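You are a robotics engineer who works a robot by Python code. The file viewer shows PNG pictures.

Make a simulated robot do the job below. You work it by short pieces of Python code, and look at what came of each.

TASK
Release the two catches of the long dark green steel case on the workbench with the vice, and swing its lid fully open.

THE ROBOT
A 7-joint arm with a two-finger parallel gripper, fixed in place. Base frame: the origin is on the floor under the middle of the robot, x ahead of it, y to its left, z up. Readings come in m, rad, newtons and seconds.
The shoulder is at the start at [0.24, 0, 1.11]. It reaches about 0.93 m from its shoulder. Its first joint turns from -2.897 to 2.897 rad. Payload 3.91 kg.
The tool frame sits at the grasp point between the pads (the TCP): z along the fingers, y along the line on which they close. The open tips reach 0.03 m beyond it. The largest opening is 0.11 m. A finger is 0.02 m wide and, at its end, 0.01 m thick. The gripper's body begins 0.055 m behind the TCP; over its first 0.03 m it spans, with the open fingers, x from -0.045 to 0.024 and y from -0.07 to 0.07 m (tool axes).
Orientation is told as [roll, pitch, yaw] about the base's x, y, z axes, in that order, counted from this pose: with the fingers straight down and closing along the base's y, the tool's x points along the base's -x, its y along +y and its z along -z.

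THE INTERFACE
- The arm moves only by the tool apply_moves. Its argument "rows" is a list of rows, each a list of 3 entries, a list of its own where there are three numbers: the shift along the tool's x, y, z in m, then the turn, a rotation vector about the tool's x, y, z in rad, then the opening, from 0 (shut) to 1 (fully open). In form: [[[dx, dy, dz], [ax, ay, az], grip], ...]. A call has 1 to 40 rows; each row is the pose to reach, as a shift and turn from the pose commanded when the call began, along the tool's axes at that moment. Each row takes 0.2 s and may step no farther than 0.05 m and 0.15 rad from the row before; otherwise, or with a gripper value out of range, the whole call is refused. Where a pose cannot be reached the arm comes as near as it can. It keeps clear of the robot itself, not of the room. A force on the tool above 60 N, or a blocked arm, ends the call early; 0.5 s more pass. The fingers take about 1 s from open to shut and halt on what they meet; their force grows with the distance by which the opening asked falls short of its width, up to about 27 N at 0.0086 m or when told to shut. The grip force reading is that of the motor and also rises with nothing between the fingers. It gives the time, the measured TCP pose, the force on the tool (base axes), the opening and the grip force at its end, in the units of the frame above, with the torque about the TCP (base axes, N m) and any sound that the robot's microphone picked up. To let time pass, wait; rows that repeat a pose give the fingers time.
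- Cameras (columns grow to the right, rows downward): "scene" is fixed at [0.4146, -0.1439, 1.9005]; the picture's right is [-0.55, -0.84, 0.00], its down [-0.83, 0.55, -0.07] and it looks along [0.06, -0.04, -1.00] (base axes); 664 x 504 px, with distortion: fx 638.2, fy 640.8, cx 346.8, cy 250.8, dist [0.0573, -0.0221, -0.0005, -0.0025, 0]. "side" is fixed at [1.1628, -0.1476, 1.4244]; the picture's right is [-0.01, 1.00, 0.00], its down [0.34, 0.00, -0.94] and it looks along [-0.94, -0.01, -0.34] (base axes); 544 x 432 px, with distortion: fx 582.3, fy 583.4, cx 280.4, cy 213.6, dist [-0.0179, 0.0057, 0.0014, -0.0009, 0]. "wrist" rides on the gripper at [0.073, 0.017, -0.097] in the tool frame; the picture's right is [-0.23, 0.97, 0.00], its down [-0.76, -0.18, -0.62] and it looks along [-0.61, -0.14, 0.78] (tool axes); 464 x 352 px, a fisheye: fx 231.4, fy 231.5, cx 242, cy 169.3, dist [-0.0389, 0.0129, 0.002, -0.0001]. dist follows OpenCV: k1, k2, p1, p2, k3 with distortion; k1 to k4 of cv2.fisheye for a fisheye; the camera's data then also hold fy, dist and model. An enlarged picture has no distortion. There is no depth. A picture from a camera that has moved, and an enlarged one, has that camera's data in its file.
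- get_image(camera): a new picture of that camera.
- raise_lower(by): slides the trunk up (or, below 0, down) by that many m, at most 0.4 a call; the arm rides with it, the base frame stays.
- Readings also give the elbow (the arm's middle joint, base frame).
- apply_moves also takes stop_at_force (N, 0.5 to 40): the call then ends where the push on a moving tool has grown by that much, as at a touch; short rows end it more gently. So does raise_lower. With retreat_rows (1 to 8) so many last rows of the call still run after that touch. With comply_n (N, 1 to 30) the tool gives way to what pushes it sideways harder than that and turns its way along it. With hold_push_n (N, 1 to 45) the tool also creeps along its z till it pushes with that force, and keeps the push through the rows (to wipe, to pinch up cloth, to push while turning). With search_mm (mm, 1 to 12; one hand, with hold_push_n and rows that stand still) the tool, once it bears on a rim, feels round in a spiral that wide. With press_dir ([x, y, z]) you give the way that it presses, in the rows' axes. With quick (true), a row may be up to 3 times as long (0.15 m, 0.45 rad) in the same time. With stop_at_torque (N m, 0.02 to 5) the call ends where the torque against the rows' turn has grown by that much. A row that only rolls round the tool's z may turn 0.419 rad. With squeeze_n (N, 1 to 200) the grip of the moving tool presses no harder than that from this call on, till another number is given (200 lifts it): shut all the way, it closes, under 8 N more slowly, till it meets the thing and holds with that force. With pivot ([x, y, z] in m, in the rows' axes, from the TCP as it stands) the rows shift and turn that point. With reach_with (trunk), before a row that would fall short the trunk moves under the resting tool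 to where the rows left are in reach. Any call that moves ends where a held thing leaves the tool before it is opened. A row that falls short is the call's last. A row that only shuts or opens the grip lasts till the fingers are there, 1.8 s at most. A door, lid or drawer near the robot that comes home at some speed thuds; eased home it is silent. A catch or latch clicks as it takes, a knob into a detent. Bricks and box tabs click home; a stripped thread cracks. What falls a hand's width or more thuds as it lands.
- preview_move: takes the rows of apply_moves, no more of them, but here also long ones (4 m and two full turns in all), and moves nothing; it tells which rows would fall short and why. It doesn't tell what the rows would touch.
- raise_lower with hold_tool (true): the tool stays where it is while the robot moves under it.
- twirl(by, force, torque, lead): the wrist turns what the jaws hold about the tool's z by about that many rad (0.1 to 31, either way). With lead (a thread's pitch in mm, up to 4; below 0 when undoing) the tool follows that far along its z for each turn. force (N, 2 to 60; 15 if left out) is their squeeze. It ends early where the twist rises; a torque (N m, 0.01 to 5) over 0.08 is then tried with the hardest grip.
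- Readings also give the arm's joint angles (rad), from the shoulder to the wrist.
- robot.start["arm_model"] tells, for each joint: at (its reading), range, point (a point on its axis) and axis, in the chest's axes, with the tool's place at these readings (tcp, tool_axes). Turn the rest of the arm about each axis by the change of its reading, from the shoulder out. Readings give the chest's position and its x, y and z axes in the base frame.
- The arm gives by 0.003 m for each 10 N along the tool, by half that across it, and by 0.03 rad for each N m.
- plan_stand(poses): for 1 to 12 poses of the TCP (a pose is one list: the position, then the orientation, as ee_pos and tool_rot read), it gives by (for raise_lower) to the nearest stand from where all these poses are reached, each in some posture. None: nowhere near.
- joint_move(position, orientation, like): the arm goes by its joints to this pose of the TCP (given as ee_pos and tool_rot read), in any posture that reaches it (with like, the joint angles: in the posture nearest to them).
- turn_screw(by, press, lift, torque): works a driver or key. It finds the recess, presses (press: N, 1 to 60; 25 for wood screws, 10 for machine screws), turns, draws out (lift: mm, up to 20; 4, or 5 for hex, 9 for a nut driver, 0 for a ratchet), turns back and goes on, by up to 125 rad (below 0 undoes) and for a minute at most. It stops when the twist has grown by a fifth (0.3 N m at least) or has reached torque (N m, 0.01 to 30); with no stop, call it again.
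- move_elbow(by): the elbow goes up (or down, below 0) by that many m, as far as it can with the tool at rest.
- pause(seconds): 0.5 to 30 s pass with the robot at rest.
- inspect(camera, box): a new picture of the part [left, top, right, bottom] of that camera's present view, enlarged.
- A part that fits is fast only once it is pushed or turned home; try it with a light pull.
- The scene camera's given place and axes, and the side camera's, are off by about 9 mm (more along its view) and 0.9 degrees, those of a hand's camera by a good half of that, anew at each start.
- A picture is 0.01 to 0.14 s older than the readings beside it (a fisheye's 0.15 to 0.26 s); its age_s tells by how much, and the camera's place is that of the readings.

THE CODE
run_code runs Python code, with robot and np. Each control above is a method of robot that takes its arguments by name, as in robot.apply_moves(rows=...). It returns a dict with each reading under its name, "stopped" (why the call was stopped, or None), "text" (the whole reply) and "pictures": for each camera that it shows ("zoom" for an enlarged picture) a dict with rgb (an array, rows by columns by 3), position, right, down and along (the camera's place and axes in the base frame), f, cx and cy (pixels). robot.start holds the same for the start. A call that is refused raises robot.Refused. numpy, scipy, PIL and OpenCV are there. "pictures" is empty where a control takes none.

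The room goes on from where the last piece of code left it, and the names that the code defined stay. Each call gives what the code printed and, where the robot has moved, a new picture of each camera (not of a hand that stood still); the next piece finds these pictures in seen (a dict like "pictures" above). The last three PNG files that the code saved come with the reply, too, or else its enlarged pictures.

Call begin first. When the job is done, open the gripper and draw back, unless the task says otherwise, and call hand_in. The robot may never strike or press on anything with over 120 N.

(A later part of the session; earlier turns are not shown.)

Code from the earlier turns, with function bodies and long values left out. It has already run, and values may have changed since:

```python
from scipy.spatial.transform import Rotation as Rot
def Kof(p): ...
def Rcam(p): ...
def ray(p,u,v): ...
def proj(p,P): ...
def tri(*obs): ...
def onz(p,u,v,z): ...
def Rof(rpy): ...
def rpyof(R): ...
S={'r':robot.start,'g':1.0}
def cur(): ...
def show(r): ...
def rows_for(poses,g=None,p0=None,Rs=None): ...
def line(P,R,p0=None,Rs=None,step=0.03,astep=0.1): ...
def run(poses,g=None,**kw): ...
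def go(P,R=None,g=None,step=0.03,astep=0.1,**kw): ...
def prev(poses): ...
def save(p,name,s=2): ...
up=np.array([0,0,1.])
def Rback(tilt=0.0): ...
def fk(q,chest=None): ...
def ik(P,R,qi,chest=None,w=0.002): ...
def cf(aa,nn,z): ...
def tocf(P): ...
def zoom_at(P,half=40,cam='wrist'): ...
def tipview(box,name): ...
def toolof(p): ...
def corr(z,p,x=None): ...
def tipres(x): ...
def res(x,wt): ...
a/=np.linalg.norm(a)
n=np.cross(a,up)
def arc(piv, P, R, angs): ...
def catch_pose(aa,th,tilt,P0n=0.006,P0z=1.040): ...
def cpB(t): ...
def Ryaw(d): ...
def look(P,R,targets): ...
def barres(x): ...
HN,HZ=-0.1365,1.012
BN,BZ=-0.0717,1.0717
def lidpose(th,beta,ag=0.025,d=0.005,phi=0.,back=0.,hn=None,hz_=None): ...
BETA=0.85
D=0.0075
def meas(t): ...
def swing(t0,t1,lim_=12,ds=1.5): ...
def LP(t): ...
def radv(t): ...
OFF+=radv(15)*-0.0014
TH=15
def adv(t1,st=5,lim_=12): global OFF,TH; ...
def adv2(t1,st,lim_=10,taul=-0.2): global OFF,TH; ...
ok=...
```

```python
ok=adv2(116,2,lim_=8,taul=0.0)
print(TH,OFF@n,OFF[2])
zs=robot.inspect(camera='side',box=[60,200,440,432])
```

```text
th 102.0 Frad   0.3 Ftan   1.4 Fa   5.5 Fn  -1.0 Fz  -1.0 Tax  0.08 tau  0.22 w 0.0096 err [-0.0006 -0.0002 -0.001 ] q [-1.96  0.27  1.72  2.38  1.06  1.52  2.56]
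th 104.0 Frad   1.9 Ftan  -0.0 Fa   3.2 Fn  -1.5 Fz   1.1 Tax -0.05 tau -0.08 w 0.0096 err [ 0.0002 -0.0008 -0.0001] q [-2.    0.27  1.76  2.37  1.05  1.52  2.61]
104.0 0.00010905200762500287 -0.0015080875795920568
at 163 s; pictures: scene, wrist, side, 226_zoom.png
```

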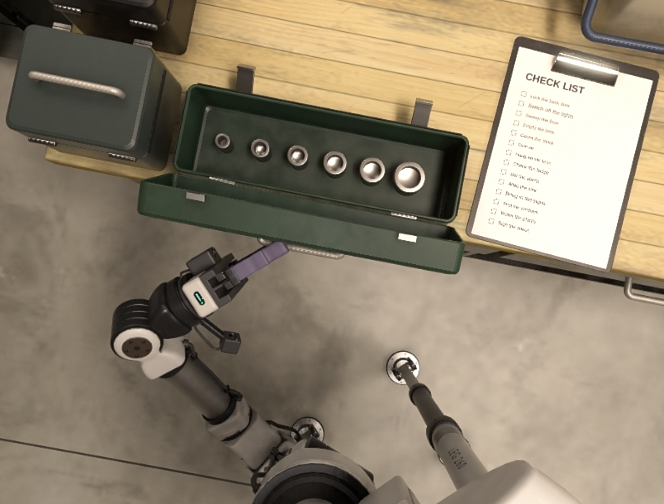

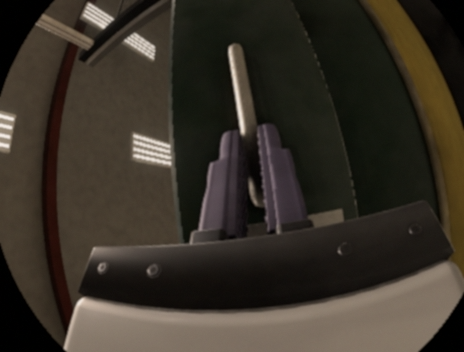

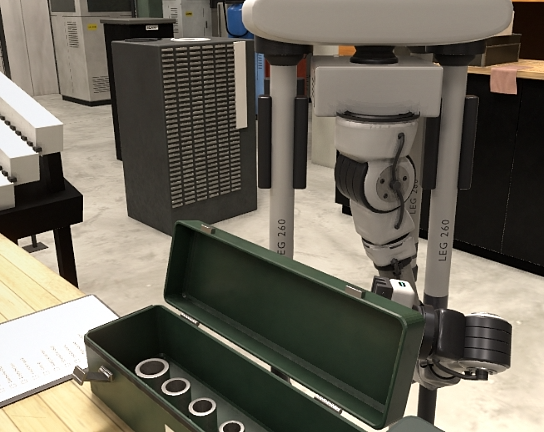

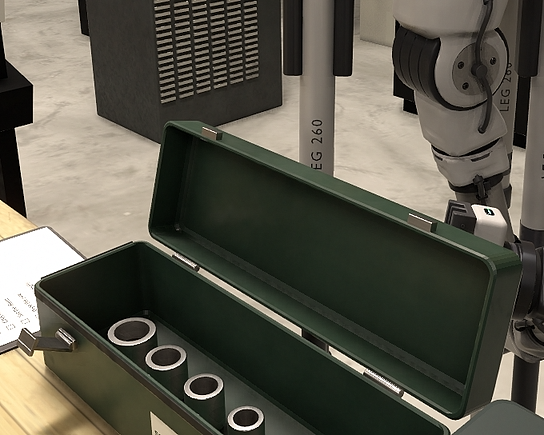

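```python
meas(TH)
r=swing(TH,TH+1,6,ds=0.5);TH+=1;meas(TH);meas(TH)
```

```text
th 104.0 Frad   1.6 Ftan  -0.7 Fa   2.8 Fn  -1.0 Fz   1.5 Tax -0.04 tau -0.13 w 0.0096 err [ 0.0002 -0.0008 -0.0001] q [-2.    0.27  1.76  2.37  1.05  1.52  2.61]
th 105.0 Frad   1.6 Ftan  -2.7 Fa   2.7 Fn   0.1 Fz   3.1 Tax -0.02 tau -0.30 w 0.0096 err [0.0002 0.     0.0012] q [-2.    0.27  1.77  2.37  1.04  1.52  2.62]
th 105.0 Frad   1.8 Ftan  -2.6 Fa   2.6 Fn  -0.1 Fz   3.2 Tax  0.01 tau -0.27 w 0.0096 err [0.0002 0.     0.0012] q [-2.    0.27  1.77  2.37  1.04  1.52  2.62]
at 165 s; pictures: scene, wrist, side
```

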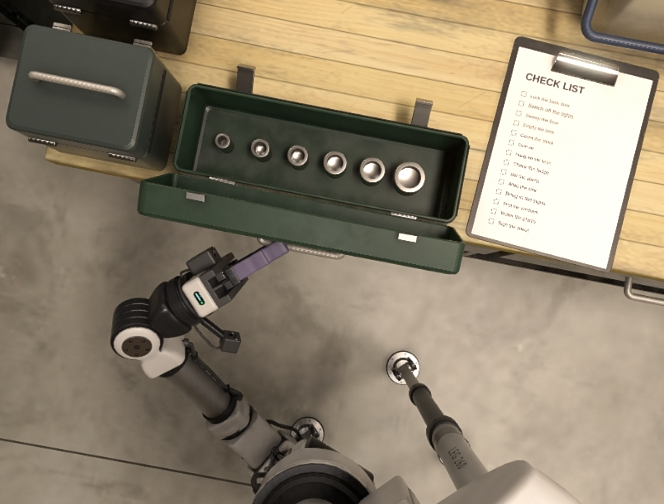

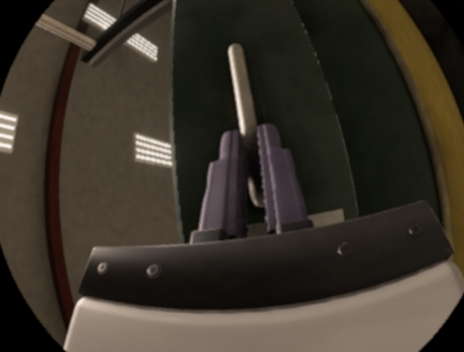

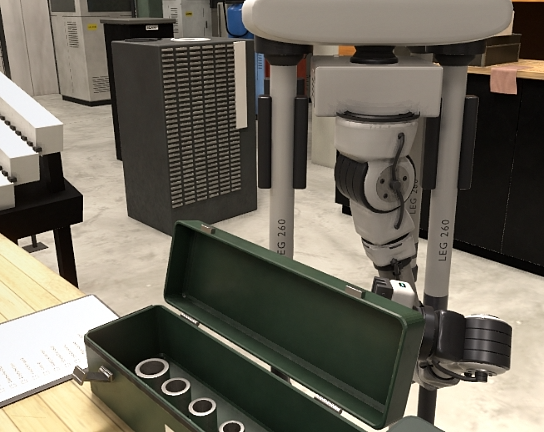

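```python
swing(TH,103.5,6,ds=0.5);TH=103.5;meas(TH)
P,R=LP(TH)
run([(P,R,0.35)]*5)
r=robot.pause(seconds=1.0);S['r']=r
L=line(P-R[:,2]*0.06,R,step=0.008)
prev(L)
r=run(L,stop_at_force=4)
P2,R2=cur()
prev(line(P2+a*0.05-n*0.03,R2,step=0.01))
```

```text
th 103.5 Frad   4.1 Ftan   1.8 Fa   2.0 Fn  -4.4 Fz   0.8 Tax  0.08 tau  0.20 w 0.0096 err [ 0.0002 -0.001  -0.0007] q [-1.99  0.27  1.75  2.37  1.05  1.52  2.61]
t 168.2 pos [ 0.5127 -0.0993  1.0563] rot [-1.727 -0.17  -0.054] F [0.5, -0.5, -0.1] T [0.0, 0.0, 0.04] w 0.0386 gf 0.1 stop None
   q [-1.967, 0.267, 1.735, 2.374, 1.058, 1.52, 2.588] elbow [0.2381, 0.0947, 0.8096]
    ['mean force: [-0.49, 0.97, 0.33]', "joints allow a turn about the tool's z of: [0.524, -6.283]"]
every row is in reach
t 172.1 pos [ 0.5146 -0.0384  1.0459] rot [-1.731 -0.177 -0.047] F [-0.6, -0.1, -0.3] T [0.0, -0.05, 0.04] w 0.0386 gf 0.1 stop None
   q [-1.958, 0.309, 1.58, 2.283, 0.929, 1.627, 2.628] elbow [0.2327, 0.1149, 0.8132]
    ["joints allow a turn about the tool's z of: [0.524, -6.283]"]
every row is in reach
at 172 s; pictures: scene, wrist, side
```

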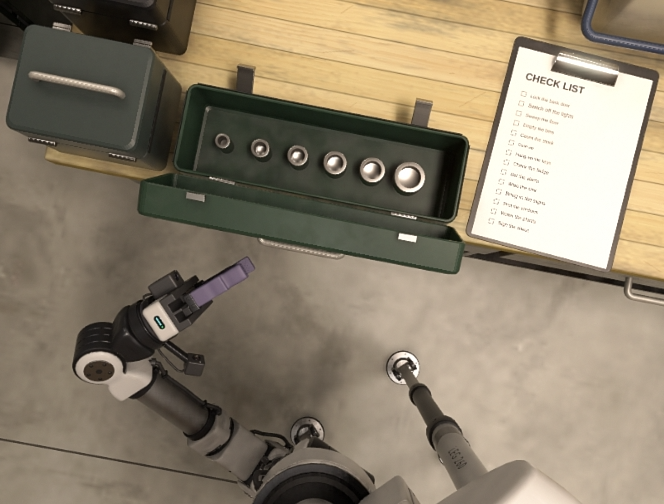

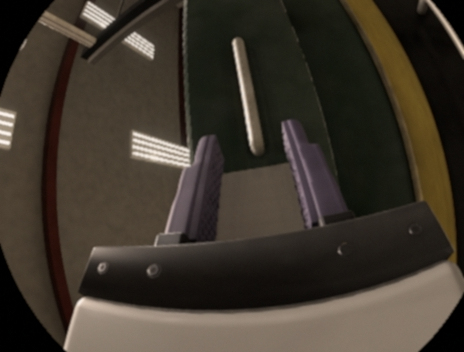

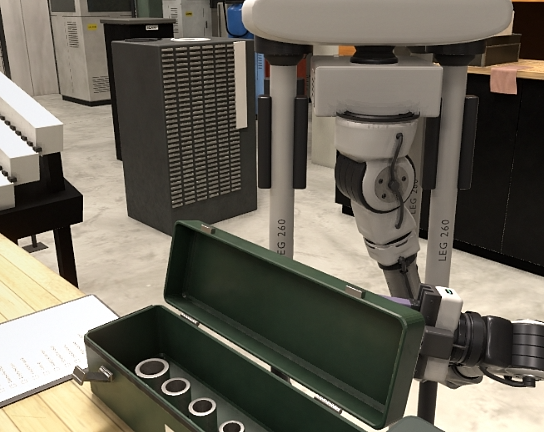

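```python
r=go(P2+a*0.03-n*0.06,R2,step=0.01,stop_at_force=5)
P,R=cur();run([(P,R,1.0)]*5)
r=robot.pause(seconds=3);S['r']=r;show(r);print(tocf(r['ee_pos']))
zs=robot.inspect(camera='scene',box=[120,40,500,300])
zs=robot.inspect(camera='side',box=[60,200,440,432])
```

```text
t 175.3 pos [0.4931 0.0278 1.0457] rot [-1.73  -0.179 -0.046] F [-0.4, 0.1, 0.1] T [-0.01, 0.03, 0.0] w 0.0386 gf 0.2 stop None
   q [-2.011, 0.372, 1.47, 2.224, 0.778, 1.738, 2.63] elbow [0.214, 0.1343, 0.8271]
    ["joints allow a turn about the tool's z of: [0.524, -5.236]"]
t 177.1 pos [0.4929 0.0277 1.0459] rot [-1.73  -0.179 -0.046] F [-0.5, 0.2, 0.7] T [0.0, -0.02, -0.04] w 0.11 gf 0.1 stop None
   q [-2.011, 0.37, 1.471, 2.225, 0.778, 1.738, 2.628] elbow [0.214, 0.1343, 0.8271]
    ['mean force: [0.04, 0.07, 0.06]', "joints allow a turn about the tool's z of: [0.524, -5.236]"]
t 180.1 pos [0.4929 0.0277 1.0459] rot [-1.73  -0.179 -0.046] F [-0.8, 0.4, 0.4] T [0.0, -0.03, 0.01] w 0.11 gf 0.0 stop None
   q [-2.011, 0.37, 1.471, 2.225, 0.778, 1.738, 2.628] elbow [0.214, 0.1343, 0.8271]
    ['mean force: [-0.08, -0.02, 0.05]']
[ 0.1164 -0.3247  1.0459]
at 180 s; pictures: scene, wrist, side, 244_zoom.png, 245_zoom.png
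```

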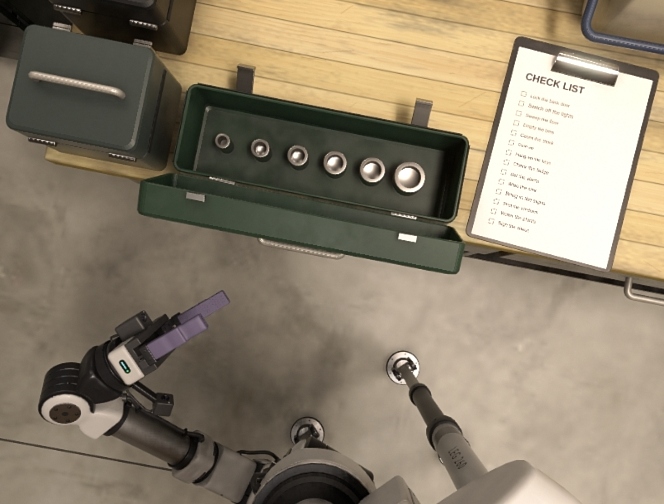

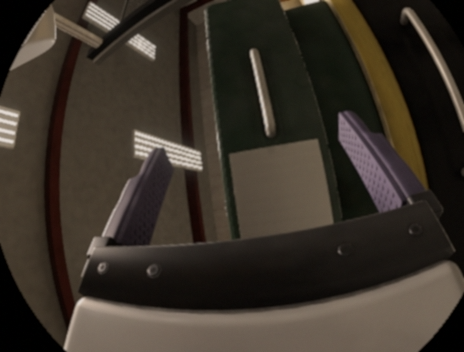

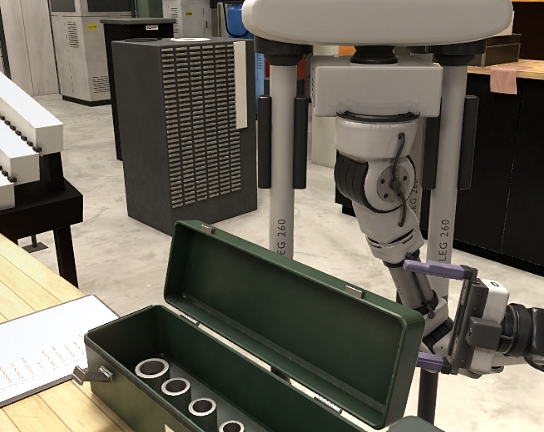

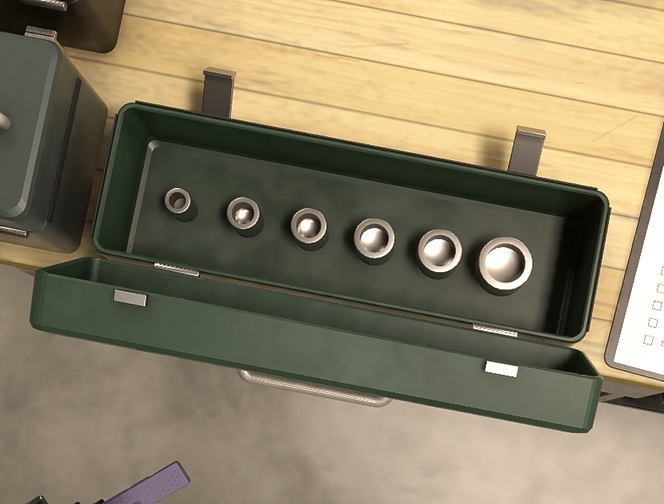

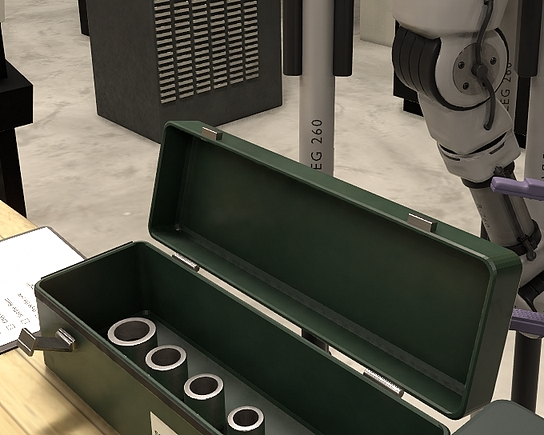

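Request:
hand_in()

```text
Handed in.
```

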